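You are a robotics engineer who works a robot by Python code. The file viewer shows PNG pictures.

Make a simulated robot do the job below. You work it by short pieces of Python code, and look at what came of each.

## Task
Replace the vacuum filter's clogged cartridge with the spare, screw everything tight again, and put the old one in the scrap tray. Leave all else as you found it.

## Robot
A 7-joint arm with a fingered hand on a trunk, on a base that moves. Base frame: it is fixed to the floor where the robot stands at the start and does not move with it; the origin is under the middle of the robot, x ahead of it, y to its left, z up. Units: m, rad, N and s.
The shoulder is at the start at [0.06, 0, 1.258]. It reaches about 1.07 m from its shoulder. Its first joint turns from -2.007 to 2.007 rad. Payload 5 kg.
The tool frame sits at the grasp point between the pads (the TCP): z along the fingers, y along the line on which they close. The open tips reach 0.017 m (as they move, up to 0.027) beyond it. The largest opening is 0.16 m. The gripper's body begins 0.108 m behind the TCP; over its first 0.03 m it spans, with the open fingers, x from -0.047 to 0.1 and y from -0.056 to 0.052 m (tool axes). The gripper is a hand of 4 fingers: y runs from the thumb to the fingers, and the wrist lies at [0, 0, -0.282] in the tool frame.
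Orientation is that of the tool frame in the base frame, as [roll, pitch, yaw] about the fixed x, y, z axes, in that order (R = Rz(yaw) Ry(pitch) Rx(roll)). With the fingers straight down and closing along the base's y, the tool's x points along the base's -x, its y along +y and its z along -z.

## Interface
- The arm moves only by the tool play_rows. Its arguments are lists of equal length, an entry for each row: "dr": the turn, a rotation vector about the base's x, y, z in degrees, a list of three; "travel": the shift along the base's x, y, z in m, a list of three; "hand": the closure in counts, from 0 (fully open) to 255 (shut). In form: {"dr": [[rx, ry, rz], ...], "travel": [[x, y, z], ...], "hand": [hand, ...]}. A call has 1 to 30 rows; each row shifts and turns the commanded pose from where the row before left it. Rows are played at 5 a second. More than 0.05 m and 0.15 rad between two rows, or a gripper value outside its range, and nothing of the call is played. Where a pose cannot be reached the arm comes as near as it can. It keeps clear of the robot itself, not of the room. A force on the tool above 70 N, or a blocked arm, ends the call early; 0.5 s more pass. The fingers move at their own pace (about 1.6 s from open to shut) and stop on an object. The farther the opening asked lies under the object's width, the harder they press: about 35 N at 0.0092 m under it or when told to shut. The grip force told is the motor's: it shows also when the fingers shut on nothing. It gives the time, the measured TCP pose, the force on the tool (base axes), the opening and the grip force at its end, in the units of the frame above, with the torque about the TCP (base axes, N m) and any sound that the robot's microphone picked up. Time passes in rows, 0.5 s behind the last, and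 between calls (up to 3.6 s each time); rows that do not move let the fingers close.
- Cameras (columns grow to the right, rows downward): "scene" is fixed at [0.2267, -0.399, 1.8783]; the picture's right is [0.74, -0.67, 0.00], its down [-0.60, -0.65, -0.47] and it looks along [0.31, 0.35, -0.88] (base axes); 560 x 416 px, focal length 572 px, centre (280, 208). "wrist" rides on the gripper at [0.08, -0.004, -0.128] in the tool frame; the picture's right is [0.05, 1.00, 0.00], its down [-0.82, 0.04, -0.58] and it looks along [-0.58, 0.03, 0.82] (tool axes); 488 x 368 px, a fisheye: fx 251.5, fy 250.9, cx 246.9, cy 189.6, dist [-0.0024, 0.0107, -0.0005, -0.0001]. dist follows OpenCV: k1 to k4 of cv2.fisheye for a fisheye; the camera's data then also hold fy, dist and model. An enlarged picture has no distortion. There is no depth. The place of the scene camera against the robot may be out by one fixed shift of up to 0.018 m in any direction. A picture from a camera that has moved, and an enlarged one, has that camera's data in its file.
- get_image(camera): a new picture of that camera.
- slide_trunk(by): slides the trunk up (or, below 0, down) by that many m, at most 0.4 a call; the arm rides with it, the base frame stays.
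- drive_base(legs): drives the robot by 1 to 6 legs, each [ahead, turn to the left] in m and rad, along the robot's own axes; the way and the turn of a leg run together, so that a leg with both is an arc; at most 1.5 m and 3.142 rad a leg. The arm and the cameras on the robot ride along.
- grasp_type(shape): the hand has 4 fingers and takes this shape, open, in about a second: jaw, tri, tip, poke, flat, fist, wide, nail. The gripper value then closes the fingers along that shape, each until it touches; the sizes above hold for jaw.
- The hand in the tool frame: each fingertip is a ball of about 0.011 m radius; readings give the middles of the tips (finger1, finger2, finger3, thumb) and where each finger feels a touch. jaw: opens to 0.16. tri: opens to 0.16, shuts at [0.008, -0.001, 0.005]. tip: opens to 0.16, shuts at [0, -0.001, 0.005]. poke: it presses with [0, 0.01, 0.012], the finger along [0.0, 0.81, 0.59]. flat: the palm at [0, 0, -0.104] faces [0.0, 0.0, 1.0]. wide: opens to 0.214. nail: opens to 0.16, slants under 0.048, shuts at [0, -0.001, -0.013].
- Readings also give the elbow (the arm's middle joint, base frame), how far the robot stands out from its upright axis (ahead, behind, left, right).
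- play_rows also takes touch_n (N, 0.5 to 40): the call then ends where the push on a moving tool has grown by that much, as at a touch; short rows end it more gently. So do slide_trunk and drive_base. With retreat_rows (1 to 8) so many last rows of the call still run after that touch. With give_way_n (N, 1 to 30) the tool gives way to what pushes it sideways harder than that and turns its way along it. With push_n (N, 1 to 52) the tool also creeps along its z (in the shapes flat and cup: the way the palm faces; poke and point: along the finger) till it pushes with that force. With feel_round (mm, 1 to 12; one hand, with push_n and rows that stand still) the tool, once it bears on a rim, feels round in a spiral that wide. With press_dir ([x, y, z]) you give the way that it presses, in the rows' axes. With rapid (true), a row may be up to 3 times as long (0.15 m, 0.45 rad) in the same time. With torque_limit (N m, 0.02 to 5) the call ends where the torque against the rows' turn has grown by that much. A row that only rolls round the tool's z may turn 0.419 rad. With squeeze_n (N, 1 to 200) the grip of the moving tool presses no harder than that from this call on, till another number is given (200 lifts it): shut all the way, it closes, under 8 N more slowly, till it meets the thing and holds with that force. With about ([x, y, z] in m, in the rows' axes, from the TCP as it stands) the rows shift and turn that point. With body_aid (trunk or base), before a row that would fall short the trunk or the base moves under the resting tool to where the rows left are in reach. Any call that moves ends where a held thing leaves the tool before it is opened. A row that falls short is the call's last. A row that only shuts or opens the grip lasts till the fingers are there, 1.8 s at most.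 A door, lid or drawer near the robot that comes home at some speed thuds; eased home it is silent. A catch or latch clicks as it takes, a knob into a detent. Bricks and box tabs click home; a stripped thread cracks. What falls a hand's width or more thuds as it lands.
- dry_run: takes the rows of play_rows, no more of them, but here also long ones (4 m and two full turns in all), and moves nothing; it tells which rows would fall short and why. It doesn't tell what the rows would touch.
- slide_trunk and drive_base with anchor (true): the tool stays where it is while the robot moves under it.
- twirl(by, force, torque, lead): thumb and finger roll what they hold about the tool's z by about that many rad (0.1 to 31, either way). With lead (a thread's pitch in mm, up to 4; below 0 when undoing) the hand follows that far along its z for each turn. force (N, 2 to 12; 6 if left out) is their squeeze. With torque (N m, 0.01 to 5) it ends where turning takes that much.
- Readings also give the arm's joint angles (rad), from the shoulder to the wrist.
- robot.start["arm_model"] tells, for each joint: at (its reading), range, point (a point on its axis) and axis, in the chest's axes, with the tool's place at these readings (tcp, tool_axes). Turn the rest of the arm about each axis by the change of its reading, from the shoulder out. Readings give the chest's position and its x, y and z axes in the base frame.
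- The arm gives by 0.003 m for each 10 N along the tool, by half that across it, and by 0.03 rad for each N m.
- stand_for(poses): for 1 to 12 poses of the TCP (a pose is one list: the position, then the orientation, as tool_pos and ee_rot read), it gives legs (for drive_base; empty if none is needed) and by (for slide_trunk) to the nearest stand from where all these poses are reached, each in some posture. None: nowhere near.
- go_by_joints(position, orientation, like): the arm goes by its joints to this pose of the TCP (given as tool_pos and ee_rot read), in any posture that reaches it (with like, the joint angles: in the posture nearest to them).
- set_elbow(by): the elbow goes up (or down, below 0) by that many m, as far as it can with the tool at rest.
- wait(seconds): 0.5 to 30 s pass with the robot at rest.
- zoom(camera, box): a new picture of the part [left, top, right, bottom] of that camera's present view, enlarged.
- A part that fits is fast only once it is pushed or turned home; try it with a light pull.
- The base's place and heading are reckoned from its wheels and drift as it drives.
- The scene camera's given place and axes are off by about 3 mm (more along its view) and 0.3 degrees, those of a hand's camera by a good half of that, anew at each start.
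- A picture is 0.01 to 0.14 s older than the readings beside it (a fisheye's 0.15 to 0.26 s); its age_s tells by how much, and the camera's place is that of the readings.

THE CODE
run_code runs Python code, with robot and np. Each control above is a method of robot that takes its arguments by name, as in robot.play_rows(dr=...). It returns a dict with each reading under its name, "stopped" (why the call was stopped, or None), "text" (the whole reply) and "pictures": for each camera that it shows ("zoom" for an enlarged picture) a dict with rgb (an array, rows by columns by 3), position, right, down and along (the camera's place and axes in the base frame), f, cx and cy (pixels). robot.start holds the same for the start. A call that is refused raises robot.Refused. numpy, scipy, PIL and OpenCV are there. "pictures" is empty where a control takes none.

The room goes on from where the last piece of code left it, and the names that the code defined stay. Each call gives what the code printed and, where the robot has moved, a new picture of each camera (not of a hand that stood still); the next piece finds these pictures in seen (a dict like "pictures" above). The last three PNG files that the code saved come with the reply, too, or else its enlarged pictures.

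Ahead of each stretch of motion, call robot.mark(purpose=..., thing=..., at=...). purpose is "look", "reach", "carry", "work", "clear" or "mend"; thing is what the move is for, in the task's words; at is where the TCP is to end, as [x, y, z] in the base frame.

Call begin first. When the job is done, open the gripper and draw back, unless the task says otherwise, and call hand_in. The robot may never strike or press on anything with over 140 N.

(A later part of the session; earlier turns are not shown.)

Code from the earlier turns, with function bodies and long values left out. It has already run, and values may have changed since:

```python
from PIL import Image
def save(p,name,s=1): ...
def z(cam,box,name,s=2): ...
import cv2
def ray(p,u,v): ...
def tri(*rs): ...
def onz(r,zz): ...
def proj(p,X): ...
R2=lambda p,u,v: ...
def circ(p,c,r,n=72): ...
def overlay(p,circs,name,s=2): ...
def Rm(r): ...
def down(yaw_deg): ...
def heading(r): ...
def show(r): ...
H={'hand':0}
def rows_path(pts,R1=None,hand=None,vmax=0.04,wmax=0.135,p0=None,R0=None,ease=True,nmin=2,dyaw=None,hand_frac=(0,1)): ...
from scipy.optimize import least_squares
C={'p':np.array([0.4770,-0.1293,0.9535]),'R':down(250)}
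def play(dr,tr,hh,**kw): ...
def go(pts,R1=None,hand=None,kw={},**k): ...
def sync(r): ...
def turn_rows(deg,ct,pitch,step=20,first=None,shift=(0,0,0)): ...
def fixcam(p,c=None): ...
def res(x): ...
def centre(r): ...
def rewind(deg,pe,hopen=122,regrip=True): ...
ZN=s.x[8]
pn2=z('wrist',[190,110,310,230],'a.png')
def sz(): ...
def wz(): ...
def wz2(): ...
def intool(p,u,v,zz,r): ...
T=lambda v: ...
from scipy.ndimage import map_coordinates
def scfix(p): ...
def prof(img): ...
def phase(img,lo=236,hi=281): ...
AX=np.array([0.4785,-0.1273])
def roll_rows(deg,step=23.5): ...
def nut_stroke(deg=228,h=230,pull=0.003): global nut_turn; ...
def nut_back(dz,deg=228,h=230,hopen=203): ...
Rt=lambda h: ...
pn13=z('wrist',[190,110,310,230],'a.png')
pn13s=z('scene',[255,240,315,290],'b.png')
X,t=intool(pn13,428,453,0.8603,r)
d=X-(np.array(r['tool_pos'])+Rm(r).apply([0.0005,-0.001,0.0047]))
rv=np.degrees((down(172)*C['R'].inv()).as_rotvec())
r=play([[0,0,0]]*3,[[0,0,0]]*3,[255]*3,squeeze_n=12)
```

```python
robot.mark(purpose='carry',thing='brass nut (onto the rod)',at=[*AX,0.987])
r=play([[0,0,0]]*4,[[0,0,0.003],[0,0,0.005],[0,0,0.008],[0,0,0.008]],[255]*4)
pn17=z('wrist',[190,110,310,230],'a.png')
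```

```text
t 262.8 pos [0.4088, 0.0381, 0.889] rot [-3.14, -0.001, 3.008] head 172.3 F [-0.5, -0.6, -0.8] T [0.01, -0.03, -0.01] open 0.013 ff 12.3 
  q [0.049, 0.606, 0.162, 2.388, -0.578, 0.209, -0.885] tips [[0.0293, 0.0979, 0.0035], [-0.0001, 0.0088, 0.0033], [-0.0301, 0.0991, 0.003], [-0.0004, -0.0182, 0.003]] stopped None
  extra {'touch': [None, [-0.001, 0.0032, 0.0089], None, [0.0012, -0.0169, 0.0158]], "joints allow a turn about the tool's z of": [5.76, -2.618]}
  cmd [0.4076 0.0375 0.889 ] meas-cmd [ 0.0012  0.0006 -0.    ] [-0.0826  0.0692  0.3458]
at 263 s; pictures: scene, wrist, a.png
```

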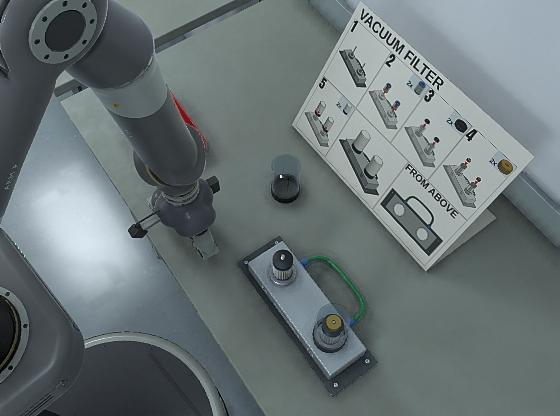

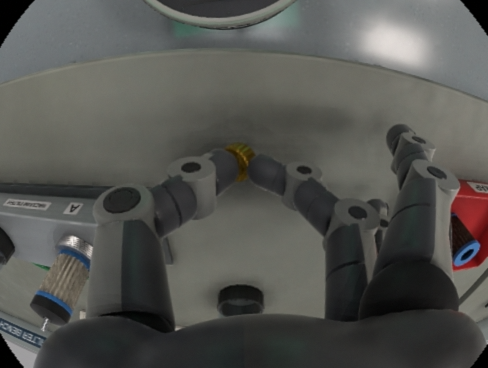

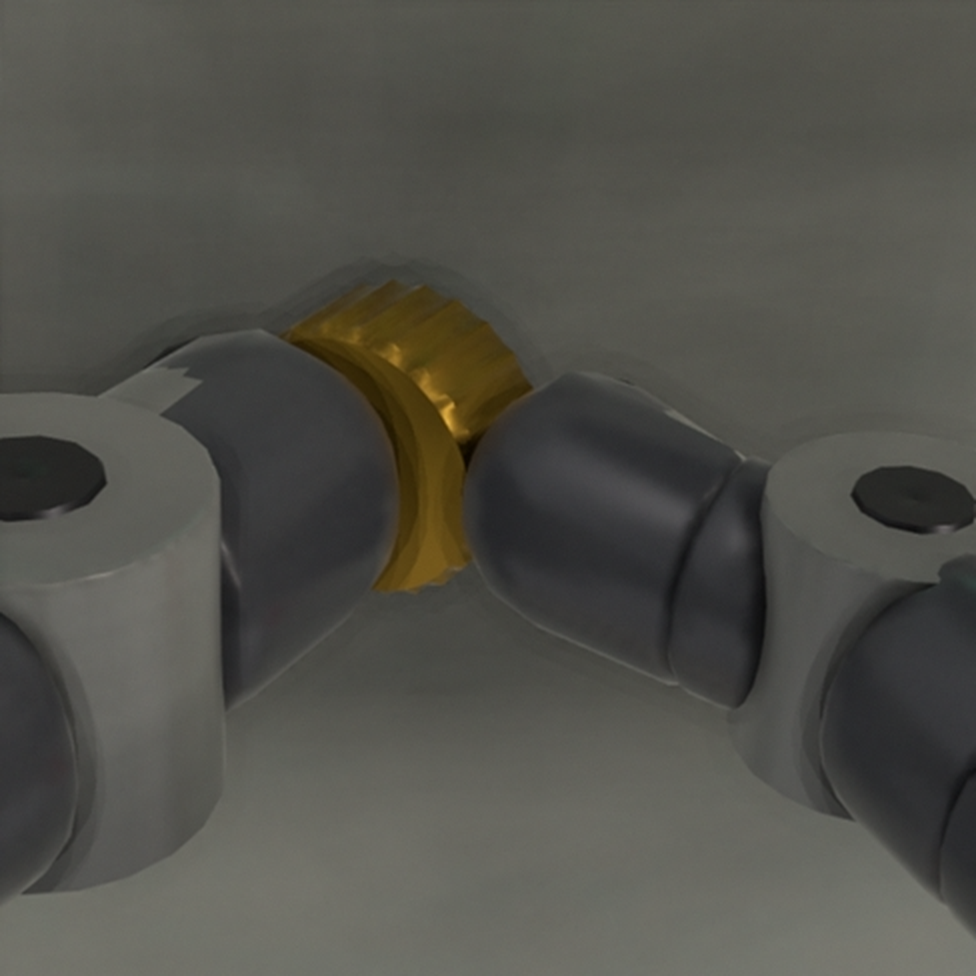

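```python
robot.mark(purpose='mend',thing='brass nut (tilted in the pinch; set it flat again)',at=[0.408,0.038,0.876])
r=play([[0,0,0]]*8,[[0,0,-0.002]]*8,[255]*8,touch_n=1.5)
pn18=z('wrist',[190,110,310,230],'a.png')
```

```text
t 264.8 pos [0.4079, 0.0387, 0.8777] rot [-3.14, -0.001, 3.008] head 172.3 F [0.3, -0.1, -0.3] T [0.01, 0.01, 0.03] open 0.0113 ff 12.0 
  q [0.017, 0.639, 0.131, 2.377, -0.579, 0.176, -0.86] tips [[0.0298, 0.0945, 0.0049], [0.0005, 0.0085, 0.0041], [-0.0304, 0.0955, 0.0048], [-0.0004, -0.0182, 0.003]] stopped stopped in row 8: the force on the tool changed by as much as was asked; the commanded pose now lies on the row's line, as far along as the tool got
  extra {'touch': [None, [0.0001, 0.0012, 0.0084], None, [0.0003, -0.0178, 0.0165]], "joints allow a turn about the tool's z of": [5.76, -2.618], 'stopped in row 8': "the force on the tool changed by as much as was asked; the commanded pose now lies on the row's line, as far along as the tool got"}
  cmd [0.4079 0.0387 0.8777] meas-cmd [0. 0. 0.] [0. 0. 0.]
at 265 s; pictures: scene, wrist, a.png
```

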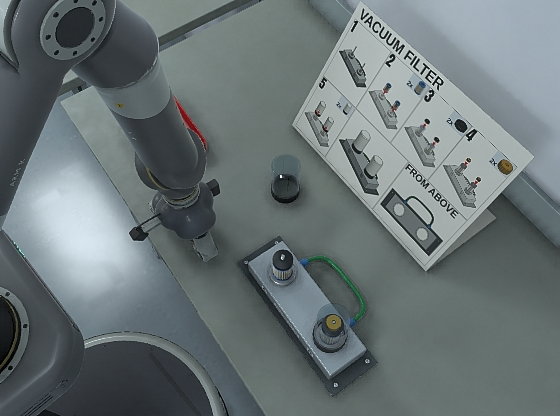

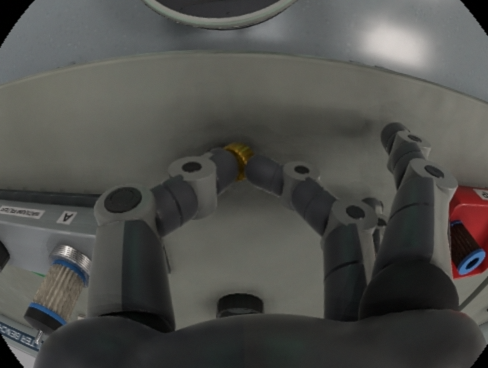

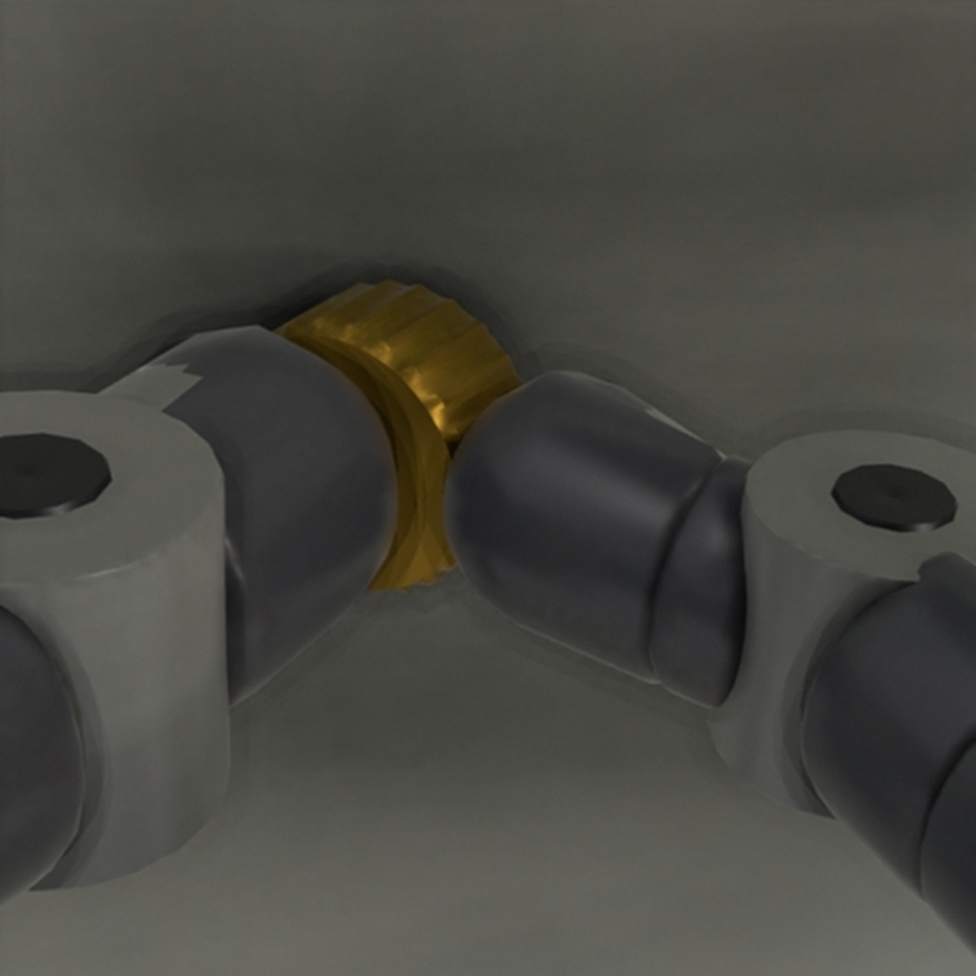

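```python
C['p']=np.array([0.4076,0.0375,0.876]);C['R']=down(172)
r=play([[0,0,0]],[[0,0,0]],[190])
pn19=z('wrist',[190,110,310,230],'a.png')
```

```text
t 266.3 pos [0.4078, 0.0387, 0.8776] rot [-3.14, -0.003, 3.008] head 172.3 F [0.0, -0.4, 0.0] T [0.02, 0.02, 0.02] open 0.0403 ff 0.0 
  q [0.017, 0.639, 0.133, 2.379, -0.579, 0.176, -0.86] tips [[0.0302, 0.1245, -0.0148], [-0.0004, 0.0302, 0.0061], [-0.0304, 0.1243, -0.014], [0.0003, -0.0329, 0.0042]] stopped None
  extra {'mean force': [0.03, 0.34, 0.46], "joints allow a turn about the tool's z of": [5.76, -2.618]}
  cmd [0.4076 0.0375 0.876 ] meas-cmd [0.0002 0.0012 0.0016] [-0.067   0.1827  0.3458]
at 266 s; pictures: scene, wrist, a.png
```

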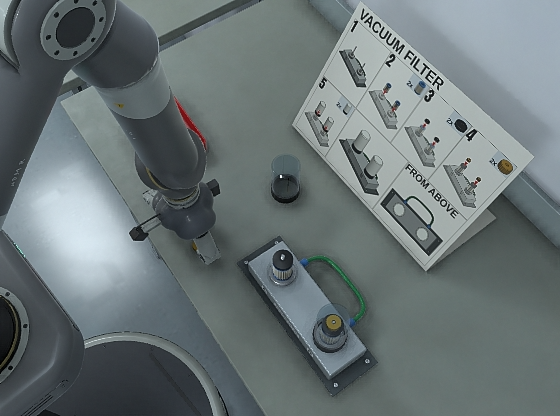

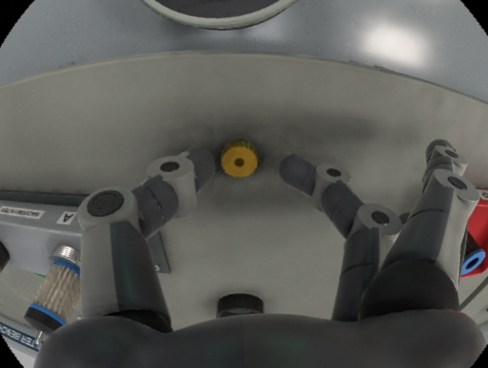

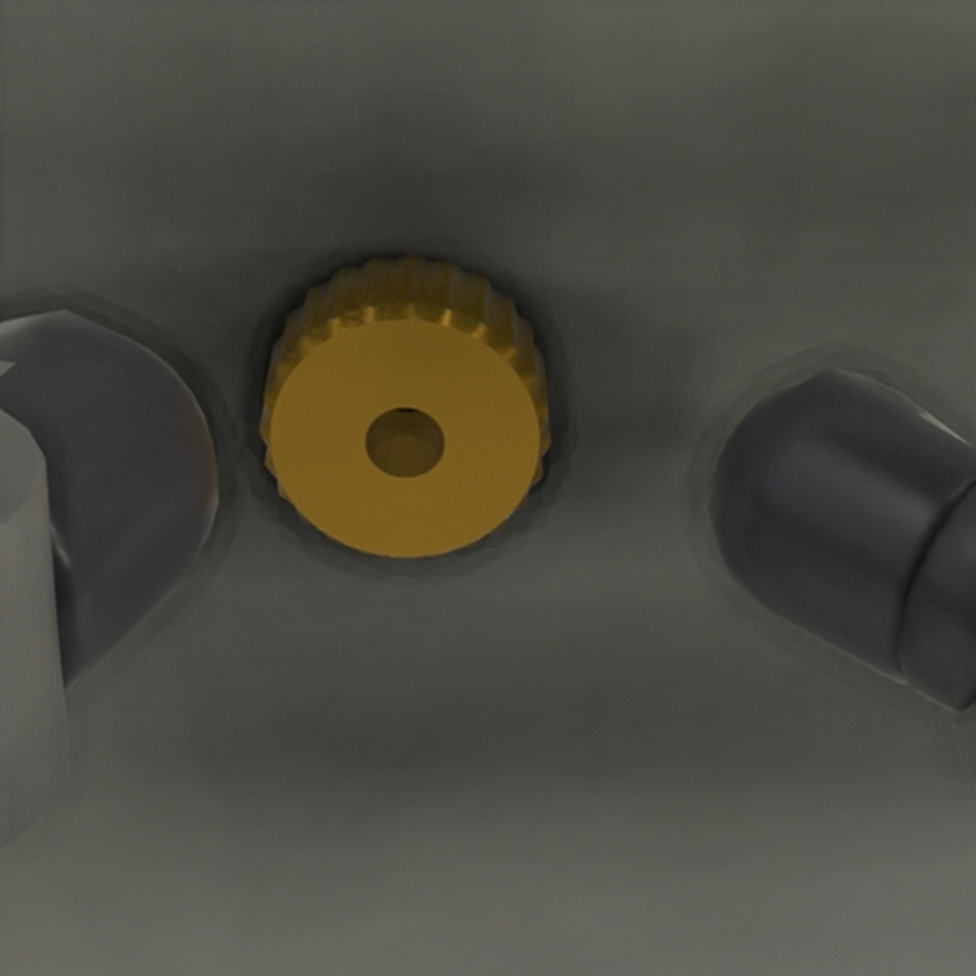

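```python
X,t=intool(pn19,405,443,0.8605,r);print(X,t)
robot.mark(purpose='mend',thing='brass nut (take it with the nail grip)',at=[X[0],X[1],0.86])
d=X-(np.array(r['tool_pos'])+Rm(r).apply([0.0005,-0.001,0.0]));d[2]=0.003;print(d)
r=robot.grasp_type(shape='nail');show(r);H['hand']=0
r=play([[0,0,0]]*4,[d/2,d/2,[0,0,0],[0,0,0]],[198]*4)
pn20=z('wrist',[180,110,320,250],'a.png')
```

```text
[0.4076 0.0331 0.8605] [-0.0006 -0.0055  0.0171]
[ 0.0004 -0.0046  0.003 ]
t 267.2 pos [0.4078, 0.0387, 0.8776] rot [-3.14, -0.003, 3.008] head 172.3 F [1.0, 0.5, 0.4] T [0.03, 0.01, -0.01] open 0.1599 ff 0.1 
  q [0.017, 0.639, 0.133, 2.379, -0.579, 0.176, -0.86] tips [[0.0302, 0.1245, -0.0148], [0.0002, 0.0886, 0.0075], [-0.0299, 0.1256, -0.0146], [0.0003, -0.0886, 0.0058]] stopped None
t 268.5 pos [0.4082, 0.0342, 0.8798] rot [-3.14, -0.003, 3.008] head 172.3 F [0.8, 0.6, 1.2] T [0.01, 0.0, -0.01] open 0.0891 ff 0.0 
  q [0.04, 0.628, 0.141, 2.382, -0.583, 0.185, -0.876] tips [[0.0302, 0.1245, -0.0148], [0.0007, 0.0492, 0.0052], [-0.0299, 0.1256, -0.0146], [0.0002, -0.0655, 0.0041]] stopped None
  extra {'mean force': [0.24, 0.06, 0.13], "joints allow a turn about the tool's z of": [5.76, -2.618]}
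  cmd [0.408  0.0329 0.879 ] meas-cmd [0.0002 0.0013 0.0008] [-0.067   0.1827  0.3458]
at 269 s; pictures: scene, wrist, a.png
```

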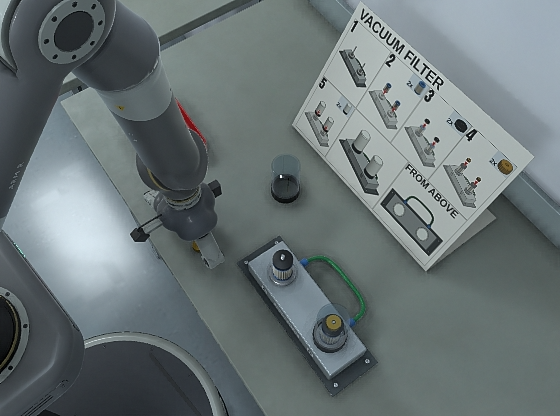

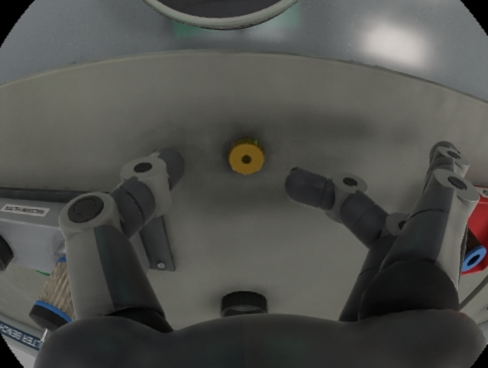

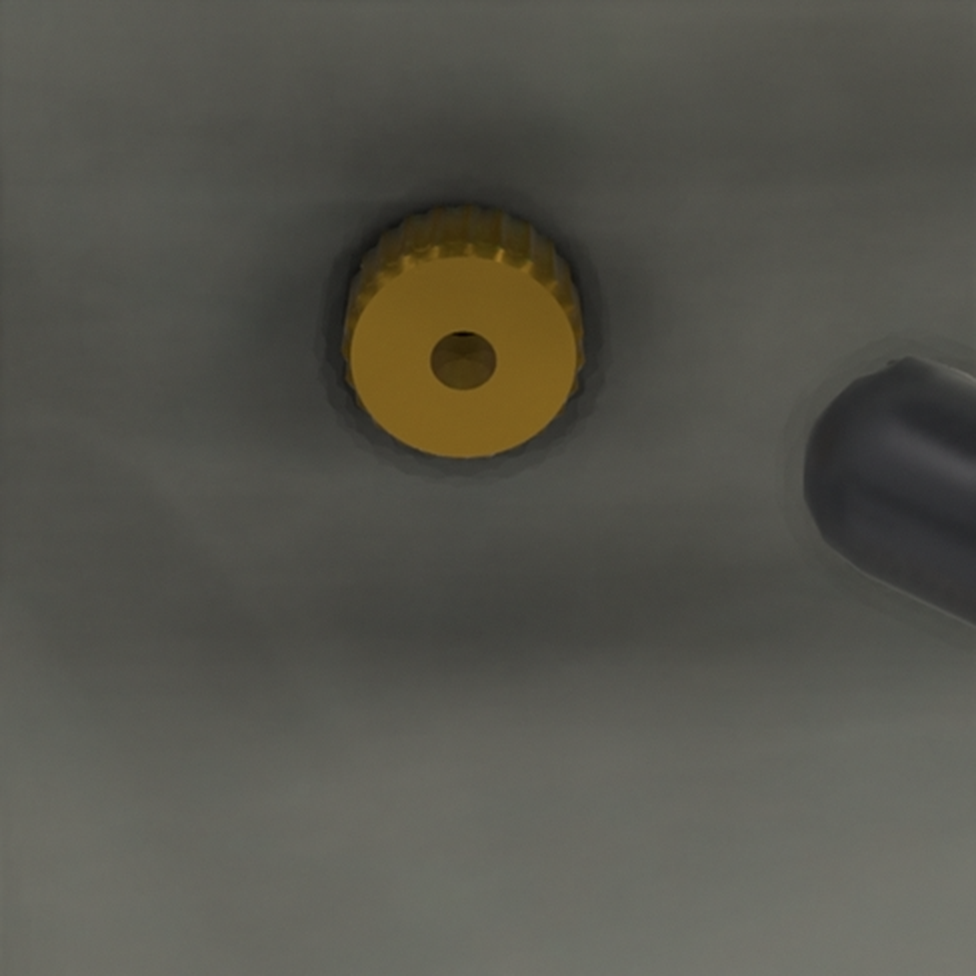

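```python
r=robot.wait(seconds=0.8);show(r)
pn20=z('wrist',[180,110,320,250],'a.png')
```

```text
t 270.6 pos [0.4082, 0.0342, 0.8798] rot [-3.14, -0.003, 3.008] head 172.3 F [-0.2, 0.2, -0.5] T [0.05, -0.03, 0.0] open 0.0364 ff 0.1 
  q [0.04, 0.628, 0.141, 2.382, -0.583, 0.185, -0.876] tips [[0.0294, 0.1237, -0.0138], [-0.0006, 0.0276, -0.0116], [-0.0297, 0.1241, -0.0139], [-0.0001, -0.0312, -0.0145]] stopped None
  extra {'mean force': [0.3, -0.1, -0.18]}
at 271 s; pictures: scene, wrist, a.png
```

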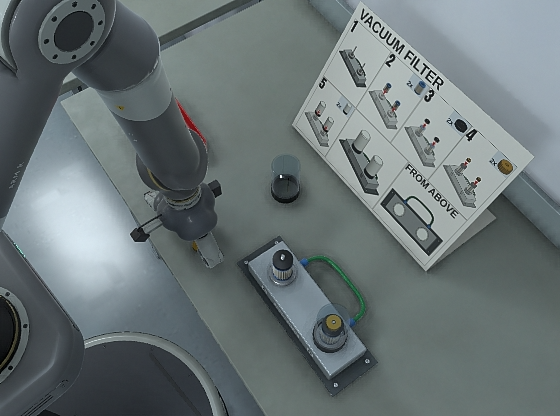

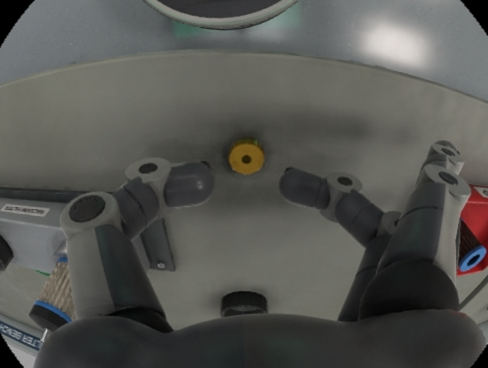

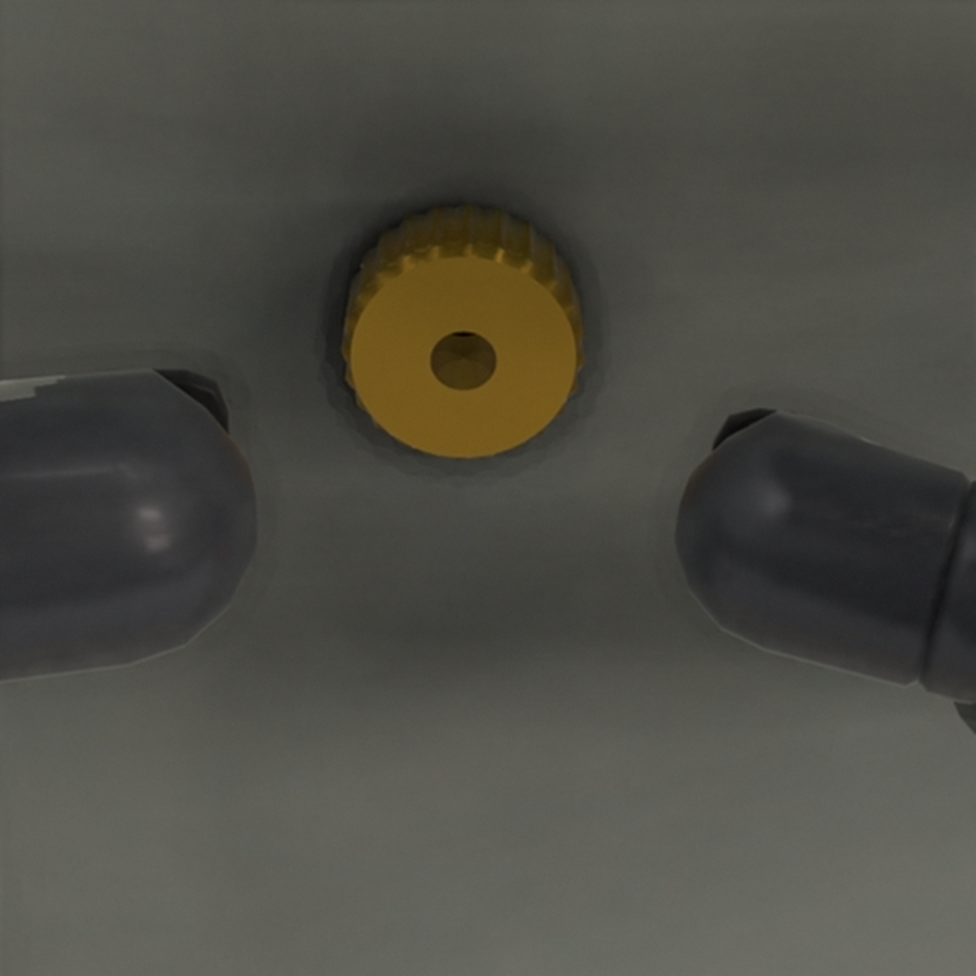

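```python
r=play([[0,0,0]]*11,[[0,0,-0.005]]*4+[[0,0,-0.0025]]*7,[198]*11,touch_n=3)
pn21=z('wrist',[180,110,320,250],'a.png')
```

```text
t 273.1 pos [0.4081, 0.035, 0.8497] rot [3.141, -0.001, 3.008] head 172.3 F [0.2, 0.0, 0.1] T [0.02, -0.01, -0.04] open 0.0366 ff 0.0 
  q [-0.03, 0.721, 0.066, 2.354, -0.578, 0.093, -0.826] tips [[0.0294, 0.1237, -0.0138], [-0.0006, 0.0276, -0.0116], [-0.0297, 0.1241, -0.0139], [-0.0001, -0.0312, -0.0145]] stopped stopped in row 10: the force on the tool changed by as much as was asked; the commanded pose now lies on the row's line, as far along as the tool got
  extra {'touch': [None, [-0.0028, 0.0222, -0.001], None, None], "joints allow a turn about the tool's z of": [5.76, -2.793], 'stopped in row 10': "the force on the tool changed by as much as was asked; the commanded pose now lies on the row's line, as far along as the tool got"}
  cmd [0.4081 0.035  0.8497] meas-cmd [0. 0. 0.] [0. 0. 0.]
at 273 s; pictures: scene, wrist, a.png
```

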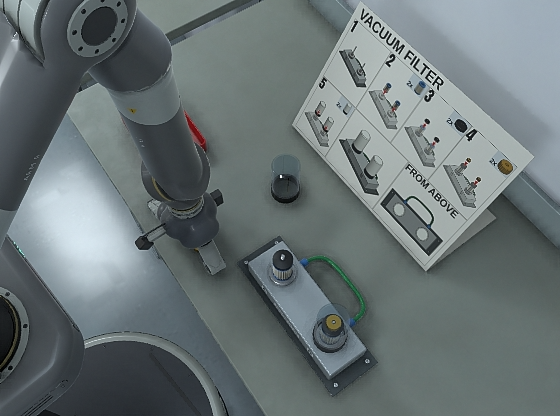

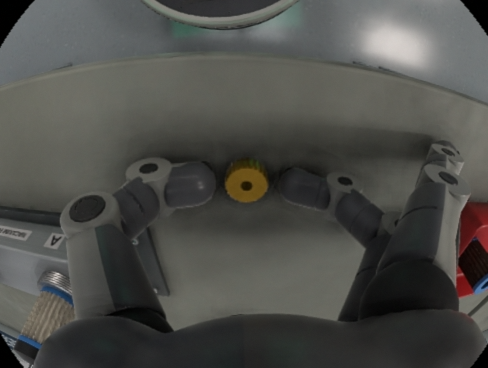

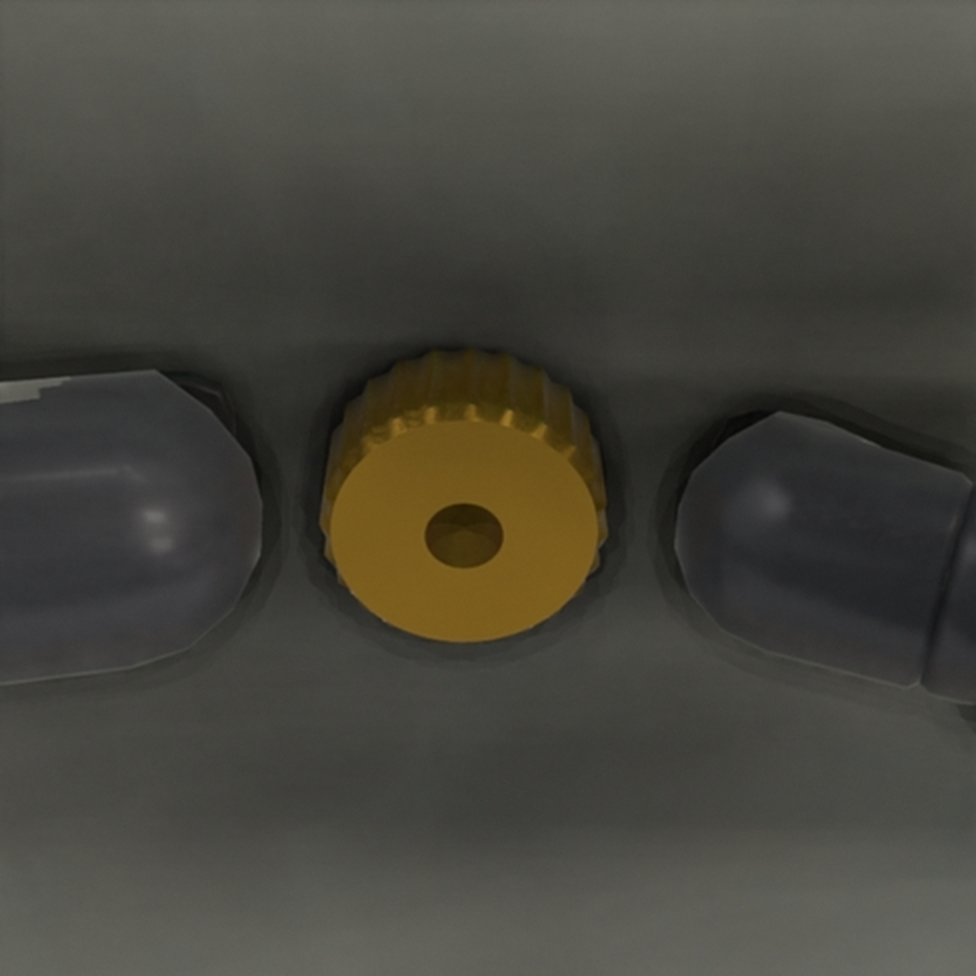

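```python
r=play([[0,0,0]]*7,[[0,0,0]]*7,[198,198]+[255]*5,squeeze_n=6,push_n=3)
pn22=z('wrist',[180,110,320,250],'a.png')
```

```text
t 275.0 pos [0.409, 0.0352, 0.8489] rot [3.132, -0.001, 3.009] head 172.4 F [0.5, 2.8, 3.3] T [0.47, -0.04, -0.01] open 0.0201 ff 6.1 
  q [-0.017, 0.723, 0.075, 2.356, -0.579, 0.086, -0.829] tips [[0.0305, 0.1178, -0.0088], [-0.0009, 0.0176, -0.0122], [-0.0301, 0.1182, -0.0096], [0.0003, -0.0253, -0.0139]] stopped None
  extra {'mean force': [0.1, 0.31, 2.38], 'touch': [[0.0302, 0.1178, -0.0011], [-0.0003, 0.0094, -0.0126], [-0.0296, 0.1179, 0.0], [-0.0004, -0.0139, -0.0139]], "joints allow a turn about the tool's z of": [5.76, -2.793]}
  cmd [0.409  0.0352 0.8489] meas-cmd [0. 0. 0.] [0. 0. 0.]
at 275 s; pictures: scene, wrist, a.png
```

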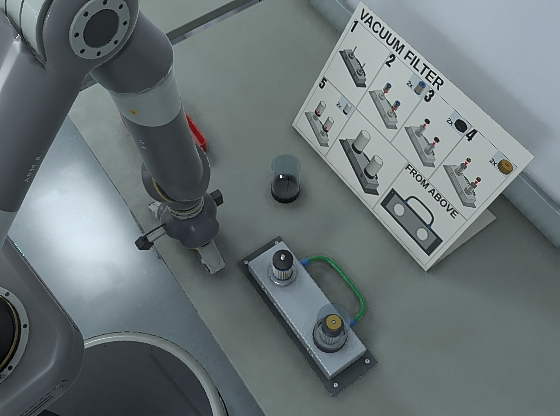

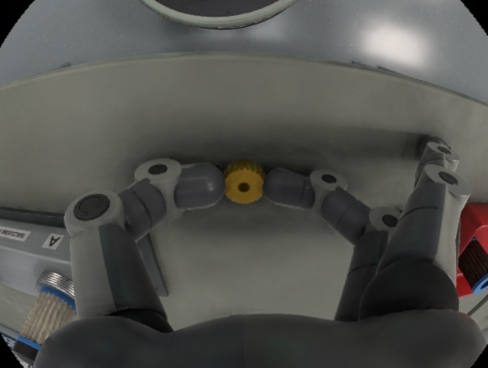

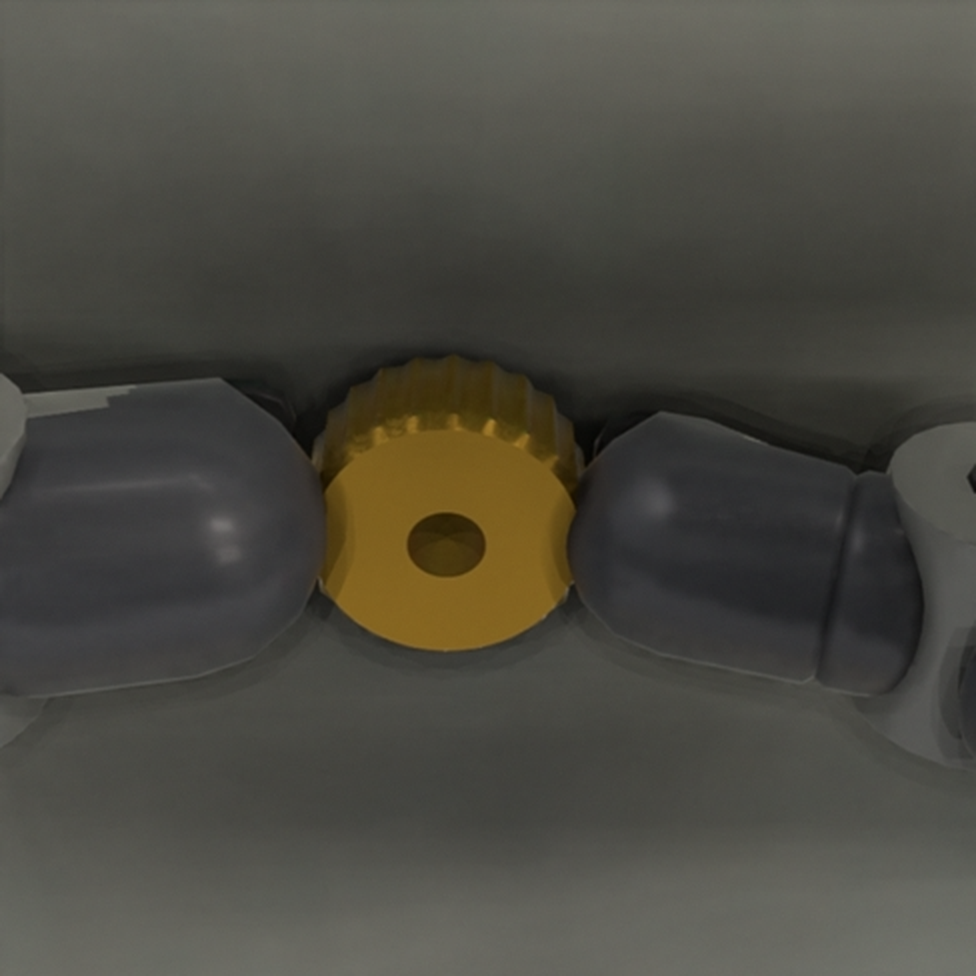

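```python
robot.mark(purpose='carry',thing='brass nut (onto the rod)',at=[*AX,0.969])
r=play([[0,0,0]]*4,[[0,0,0.004]]+[[0,0,0.008]]*3,[255]*4)
pn23=z('wrist',[180,110,320,250],'a.png')
```

```text
t 276.3 pos [0.4081, 0.0341, 0.8759] rot [3.141, -0.004, 3.007] head 172.3 F [0.0, -0.7, -0.4] T [0.0, -0.01, -0.02] open 0.0189 ff 5.8 
  q [0.026, 0.642, 0.127, 2.381, -0.586, 0.169, -0.862] tips [[0.0303, 0.097, 0.0037], [-0.0009, 0.0176, -0.0122], [-0.0304, 0.1002, 0.0017], [0.0006, -0.024, -0.0151]] stopped None
  extra {'touch': [None, [0.0003, 0.0097, -0.0117], None, [-0.0002, -0.0139, -0.0146]], "joints allow a turn about the tool's z of": [5.76, -2.618]}
  cmd [0.409  0.0352 0.8769] meas-cmd [-0.0009 -0.0011 -0.001 ] [-0.4882  0.239  -0.1133]
at 276 s; pictures: scene, wrist, a.png
```

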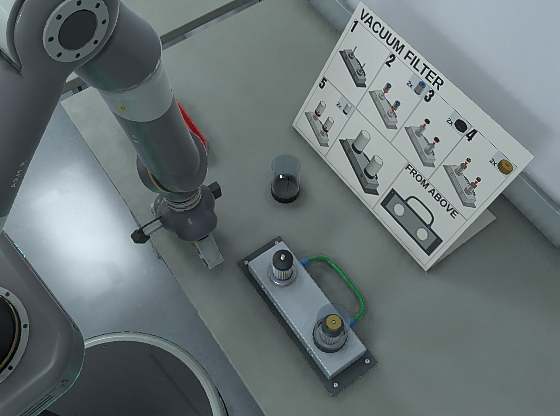

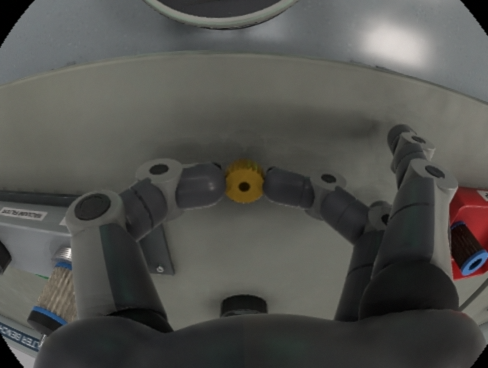

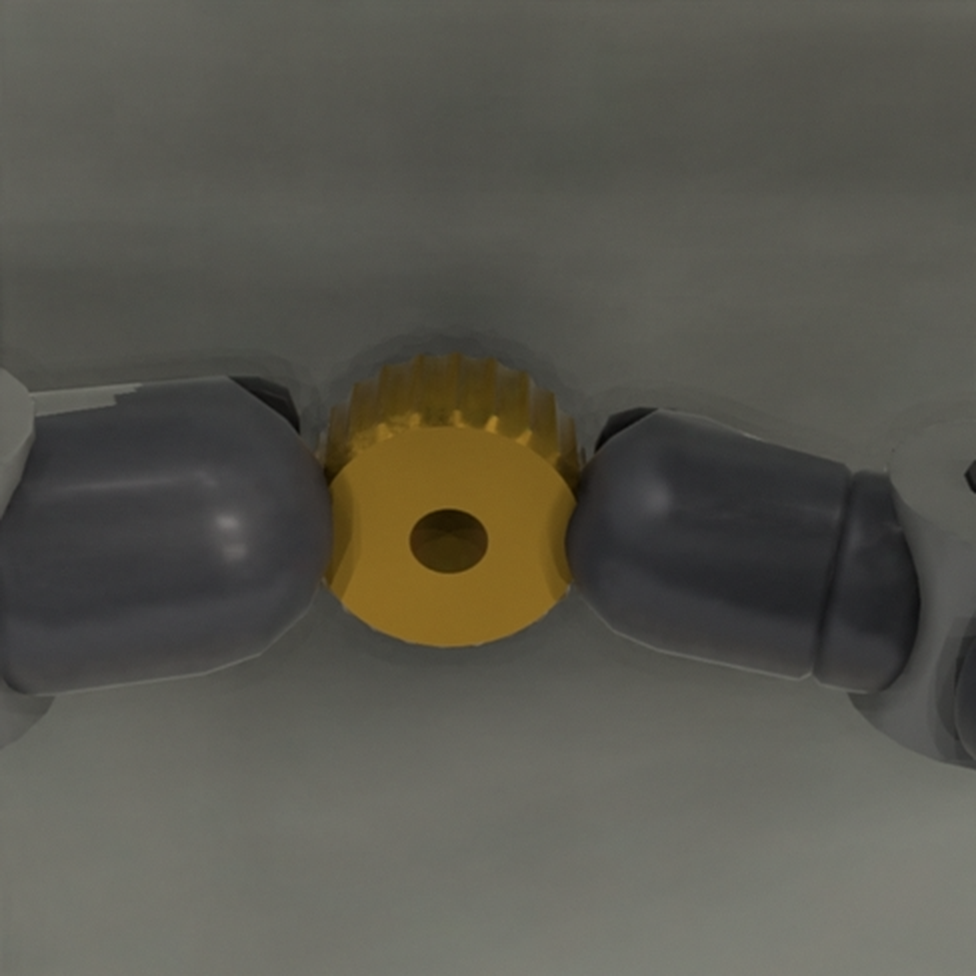

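```python
C['p']=np.array([0.4083,0.0338,0.8762]);C['R']=Rm(r)
Rn=down(255);cn=np.array([0,-0.002,0])
pt=np.r_[AX,0.997]-Rn.apply(cn);print(pt)
x,y=C['p'][:2]
r=go([[x,y,0.95],[0.435,-0.03,1.02],[pt[0],pt[1],1.022],pt],Rn,vmax=0.03)
pn24=z('wrist',[190,100,310,220],'a.png');pn24s=z('scene',[255,230,315,280],'b.png')
```

```text
[ 0.4766 -0.1268  0.997 ]
13 rows
t 279.4 pos [0.4771, -0.1271, 0.9959] rot [3.14, 0.004, -1.83] head -104.9 F [-0.6, -0.1, -0.6] T [-0.02, 0.0, -0.02] open 0.019 ff 5.9 
  q [0.935, 0.541, 0.731, 2.164, -0.798, 0.75, -2.852] tips [[0.0296, 0.094, 0.005], [-0.0009, 0.0176, -0.0122], [-0.0296, 0.0944, 0.0038], [0.0006, -0.024, -0.0151]] stopped None
  extra {'touch': [None, [-0.0002, 0.0105, -0.0121], None, [-0.0001, -0.0142, -0.0135]], "joints allow a turn about the tool's z of": [6.283, -0.349]}
  cmd [ 0.4766 -0.1268  0.997 ] meas-cmd [ 0.0005 -0.0003 -0.0011] [0.245  0.0291 0.1489]
at 279 s; pictures: scene, wrist, a.png, b.png
```

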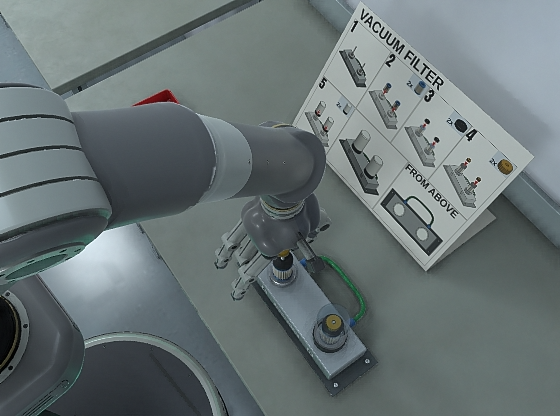

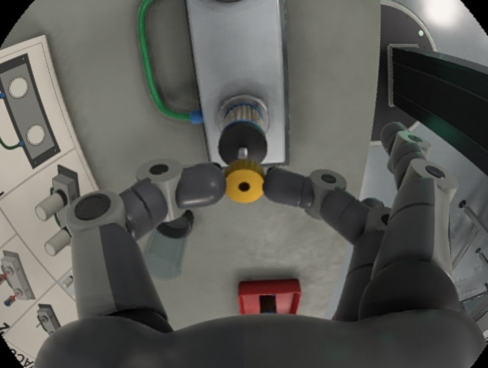

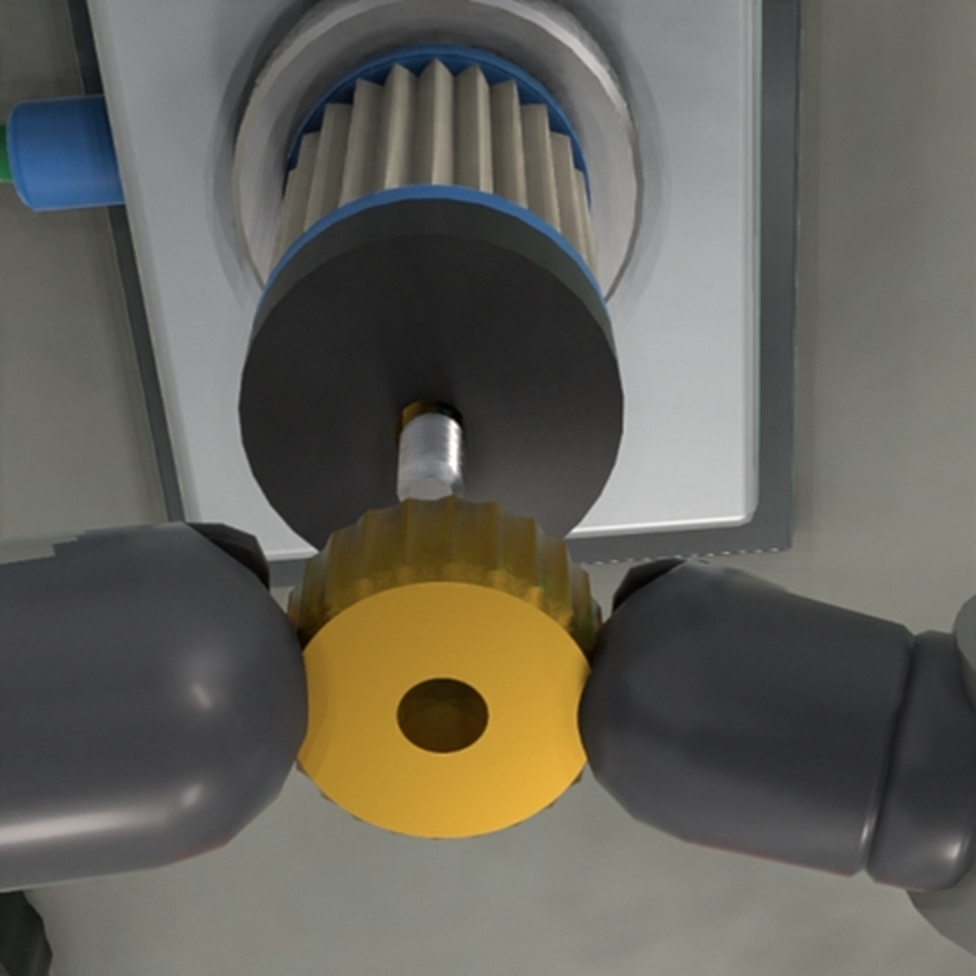

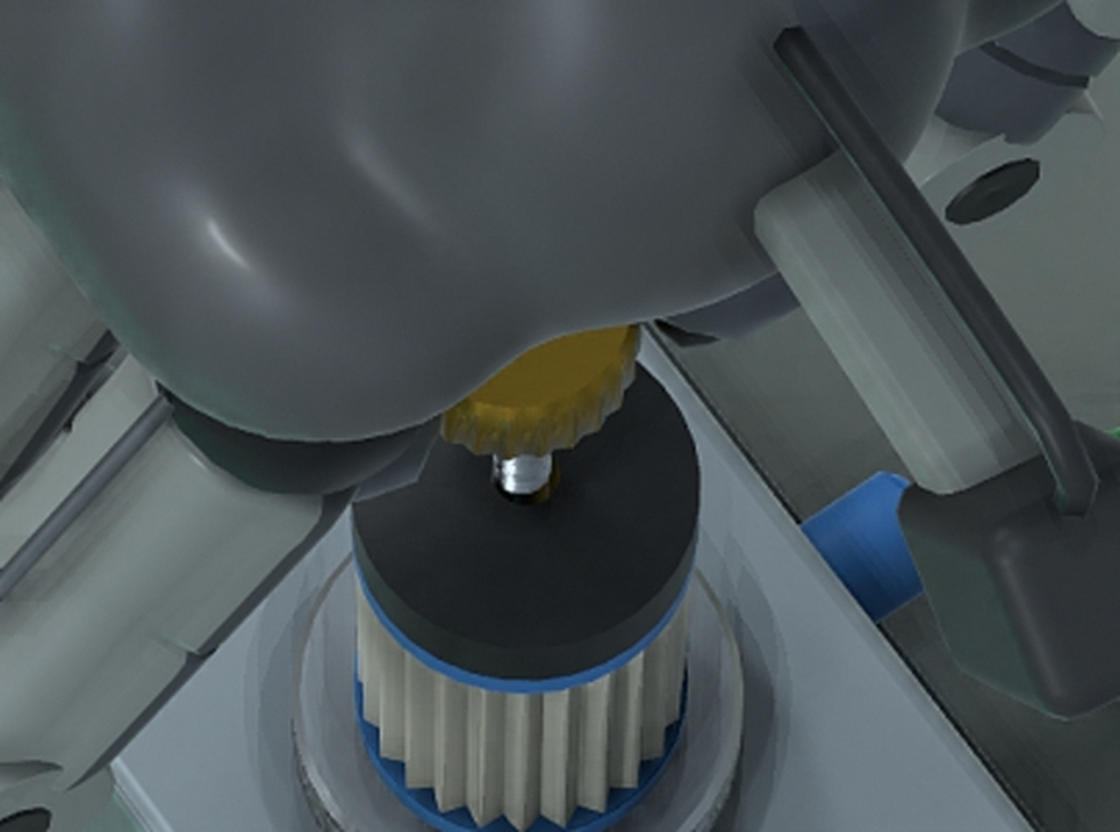

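```python
def edges(p,c,rad,arcs,w=5,sign=None,chan=None):
    img=np.asarray(p['rgb']).astype(float);img=cv2.GaussianBlur(img,(0,0),0.8)
    out=[]
    for a in np.radians(np.concatenate([np.arange(a0,a1,3) for a0,a1 in arcs])):
        u=np.array([np.cos(a),np.sin(a),0]);q=proj(p,np.array(c)+rad*u);q2=proj(p,np.array(c)+(rad+1e-4)*u)
        t=proj(p,np.array(c)+rad*np.array([np.cos(a+.01),np.sin(a+.01),0]))-q;n=np.array([t[1],-t[0]]);n/=np.linalg.norm(n)
        if n@(q2-q)<0:n=-n
        ss=np.arange(-w,w+.01,0.25);P=q[None]+ss[:,None]*n[None]-0.5
        pr=np.array([map_coordinates(img[...,k],[P[:,1],P[:,0]],order=1) for k in range(3)])
        g=np.linalg.norm(np.gradient(pr,axis=1),axis=0);i=np.argmax(g)
        if 0<i<len(ss)-1: out.append(q+ss[i]*n)
    return np.array(out)
def fitc(p,c,rad,arcs,free='xyz',w=5):
    c=np.array(c,float)
    for ww in (w,2.5):
        E=edges(p,c,rad,arcs,ww);rs=[ray(p,*e) for e in E]
        def un(x):
            cc=c.copy();rr=rad;cc[:2]=x[:2]
            if 'z' in free: cc[2]=x[2]
            if 'r' in free: rr=x[2]
            return cc,rr
        def f(x):
            cc,rr=un(x);return [(np.linalg.norm((onz(q,cc[2])-cc)[:2])-rr)*1e4 for q in rs]
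        x0=np.r_[c[:2],c[2]] if 'z' in free else (np.r_[c[:2],rad] if 'r' in free else c[:2])
        s_=least_squares(f,x0,loss='soft_l1',x_scale=1e-3);c,rad=un(s_.x)
    return c,rad,round(float(np.median(np.abs(s_.fun)))/10,3),len(E)
p=fixcam(pn2);c0=onz(R2(p,474,532),ZN);cN,rN,e,n=fitc(p,c0,0.0113,[(30,135)],'xy',4)[0],0.0113,0,0
print('nut face',fitc(p,c0,0.0113,[(0,360)],'xyr',4),'hole',fitc(p,c0,0.0034,[(0,360)],'xyr',3))
print('cap',fitc(p,[c0[0],c0[1],0.961],0.018,[(-40,20),(145,205)],'xyr',4))
p=fixcam(pn24);c1=onz(R2(p,443,715),1.0075)
rN=fitc(fixcam(pn2),c0,0.0113,[(0,360)],'xyr',4)[1]
print('nut now',fitc(p,c1,rN,[(200,310),(20,130)],'xyz',4))
c2=onz(R2(p,431,408),0.961)
print('cap now',fitc(p,c2,0.018,[(130,215),(295,380)],'xyz',5),fitc(p,c2,0.018,[(130,215),(295,380)],'xyr',5))
ps_=scfix(pn13s);print('scene cap',fitc(ps_,onz(R2(ps_,525,320),0.961),0.018,[(-30,130)],'xy',5),'scene rod',onz(R2(ps_,523,260),0.975))
```

```text
nut face (array([ 0.4789, -0.1279,  0.976 ]), np.float64(0.0115195439584766), 0.045, 111) hole (array([ 0.4789, -0.1279,  0.976 ]), np.float64(0.0033591487390192162), 0.006, 118)
cap (array([ 0.4789, -0.1278,  0.961 ]), np.float64(0.017932124478266663), 0.038, 40)
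nut now (array([ 0.477 , -0.1264,  1.0081]), np.float64(0.0115195439584766), 0.008, 74)
cap now (array([ 0.4781, -0.1282,  0.9614]), 0.018, 0.034, 44) (array([ 0.4782, -0.128 ,  0.961 ]), np.float64(0.018048737184880856), 0.038, 44)
scene cap (array([ 0.4779, -0.1278,  0.961 ]), 0.018, 0.042, 54) scene rod [ 0.478  -0.1272  0.975 ]
at 279 s; pictures: none, as the robot has not moved
```

```python
pz=z('scene',[272,243,296,261],'a.png')
def ov(p,circs,name,s=2):
    im=np.ascontiguousarray(np.array(Image.fromarray(np.asarray(p['rgb']).astype(np.uint8)).resize((p['rgb'].shape[1]*s,p['rgb'].shape[0]*s),Image.LANCZOS)))
    im=np.clip(im*1.4,0,255).astype(np.uint8)
    for c,rad,col in circs:
        for q in circ(p,c,rad,90)*s: cv2.circle(im,(int(round(q[0])),int(round(q[1]))),1,col,-1)
    Image.fromarray(im).save(name)
RED=(255,0,0);GR=(0,255,0)
ov(scfix(pz),[([0.478,-0.1272,1.0077],0.0115,RED),([0.478,-0.1272,0.9957],0.012,RED),([0.478,-0.1272,0.964],0.003,RED),([0.4768,-0.126,1.0077],0.0115,GR)],'a.png')
ov(fixcam(pn24),[([0.4782,-0.1277,1.0081],0.0115,RED),([0.4782,-0.1277,0.9961],0.012,RED),([0.4782,-0.1277,0.964],0.003,RED),([0.4782,-0.1277,0.974],0.003,RED),([0.4782,-0.1277,0.902],0.024,RED)],'b.png')
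```

```text
at 279 s; pictures: a.png, b.png
```

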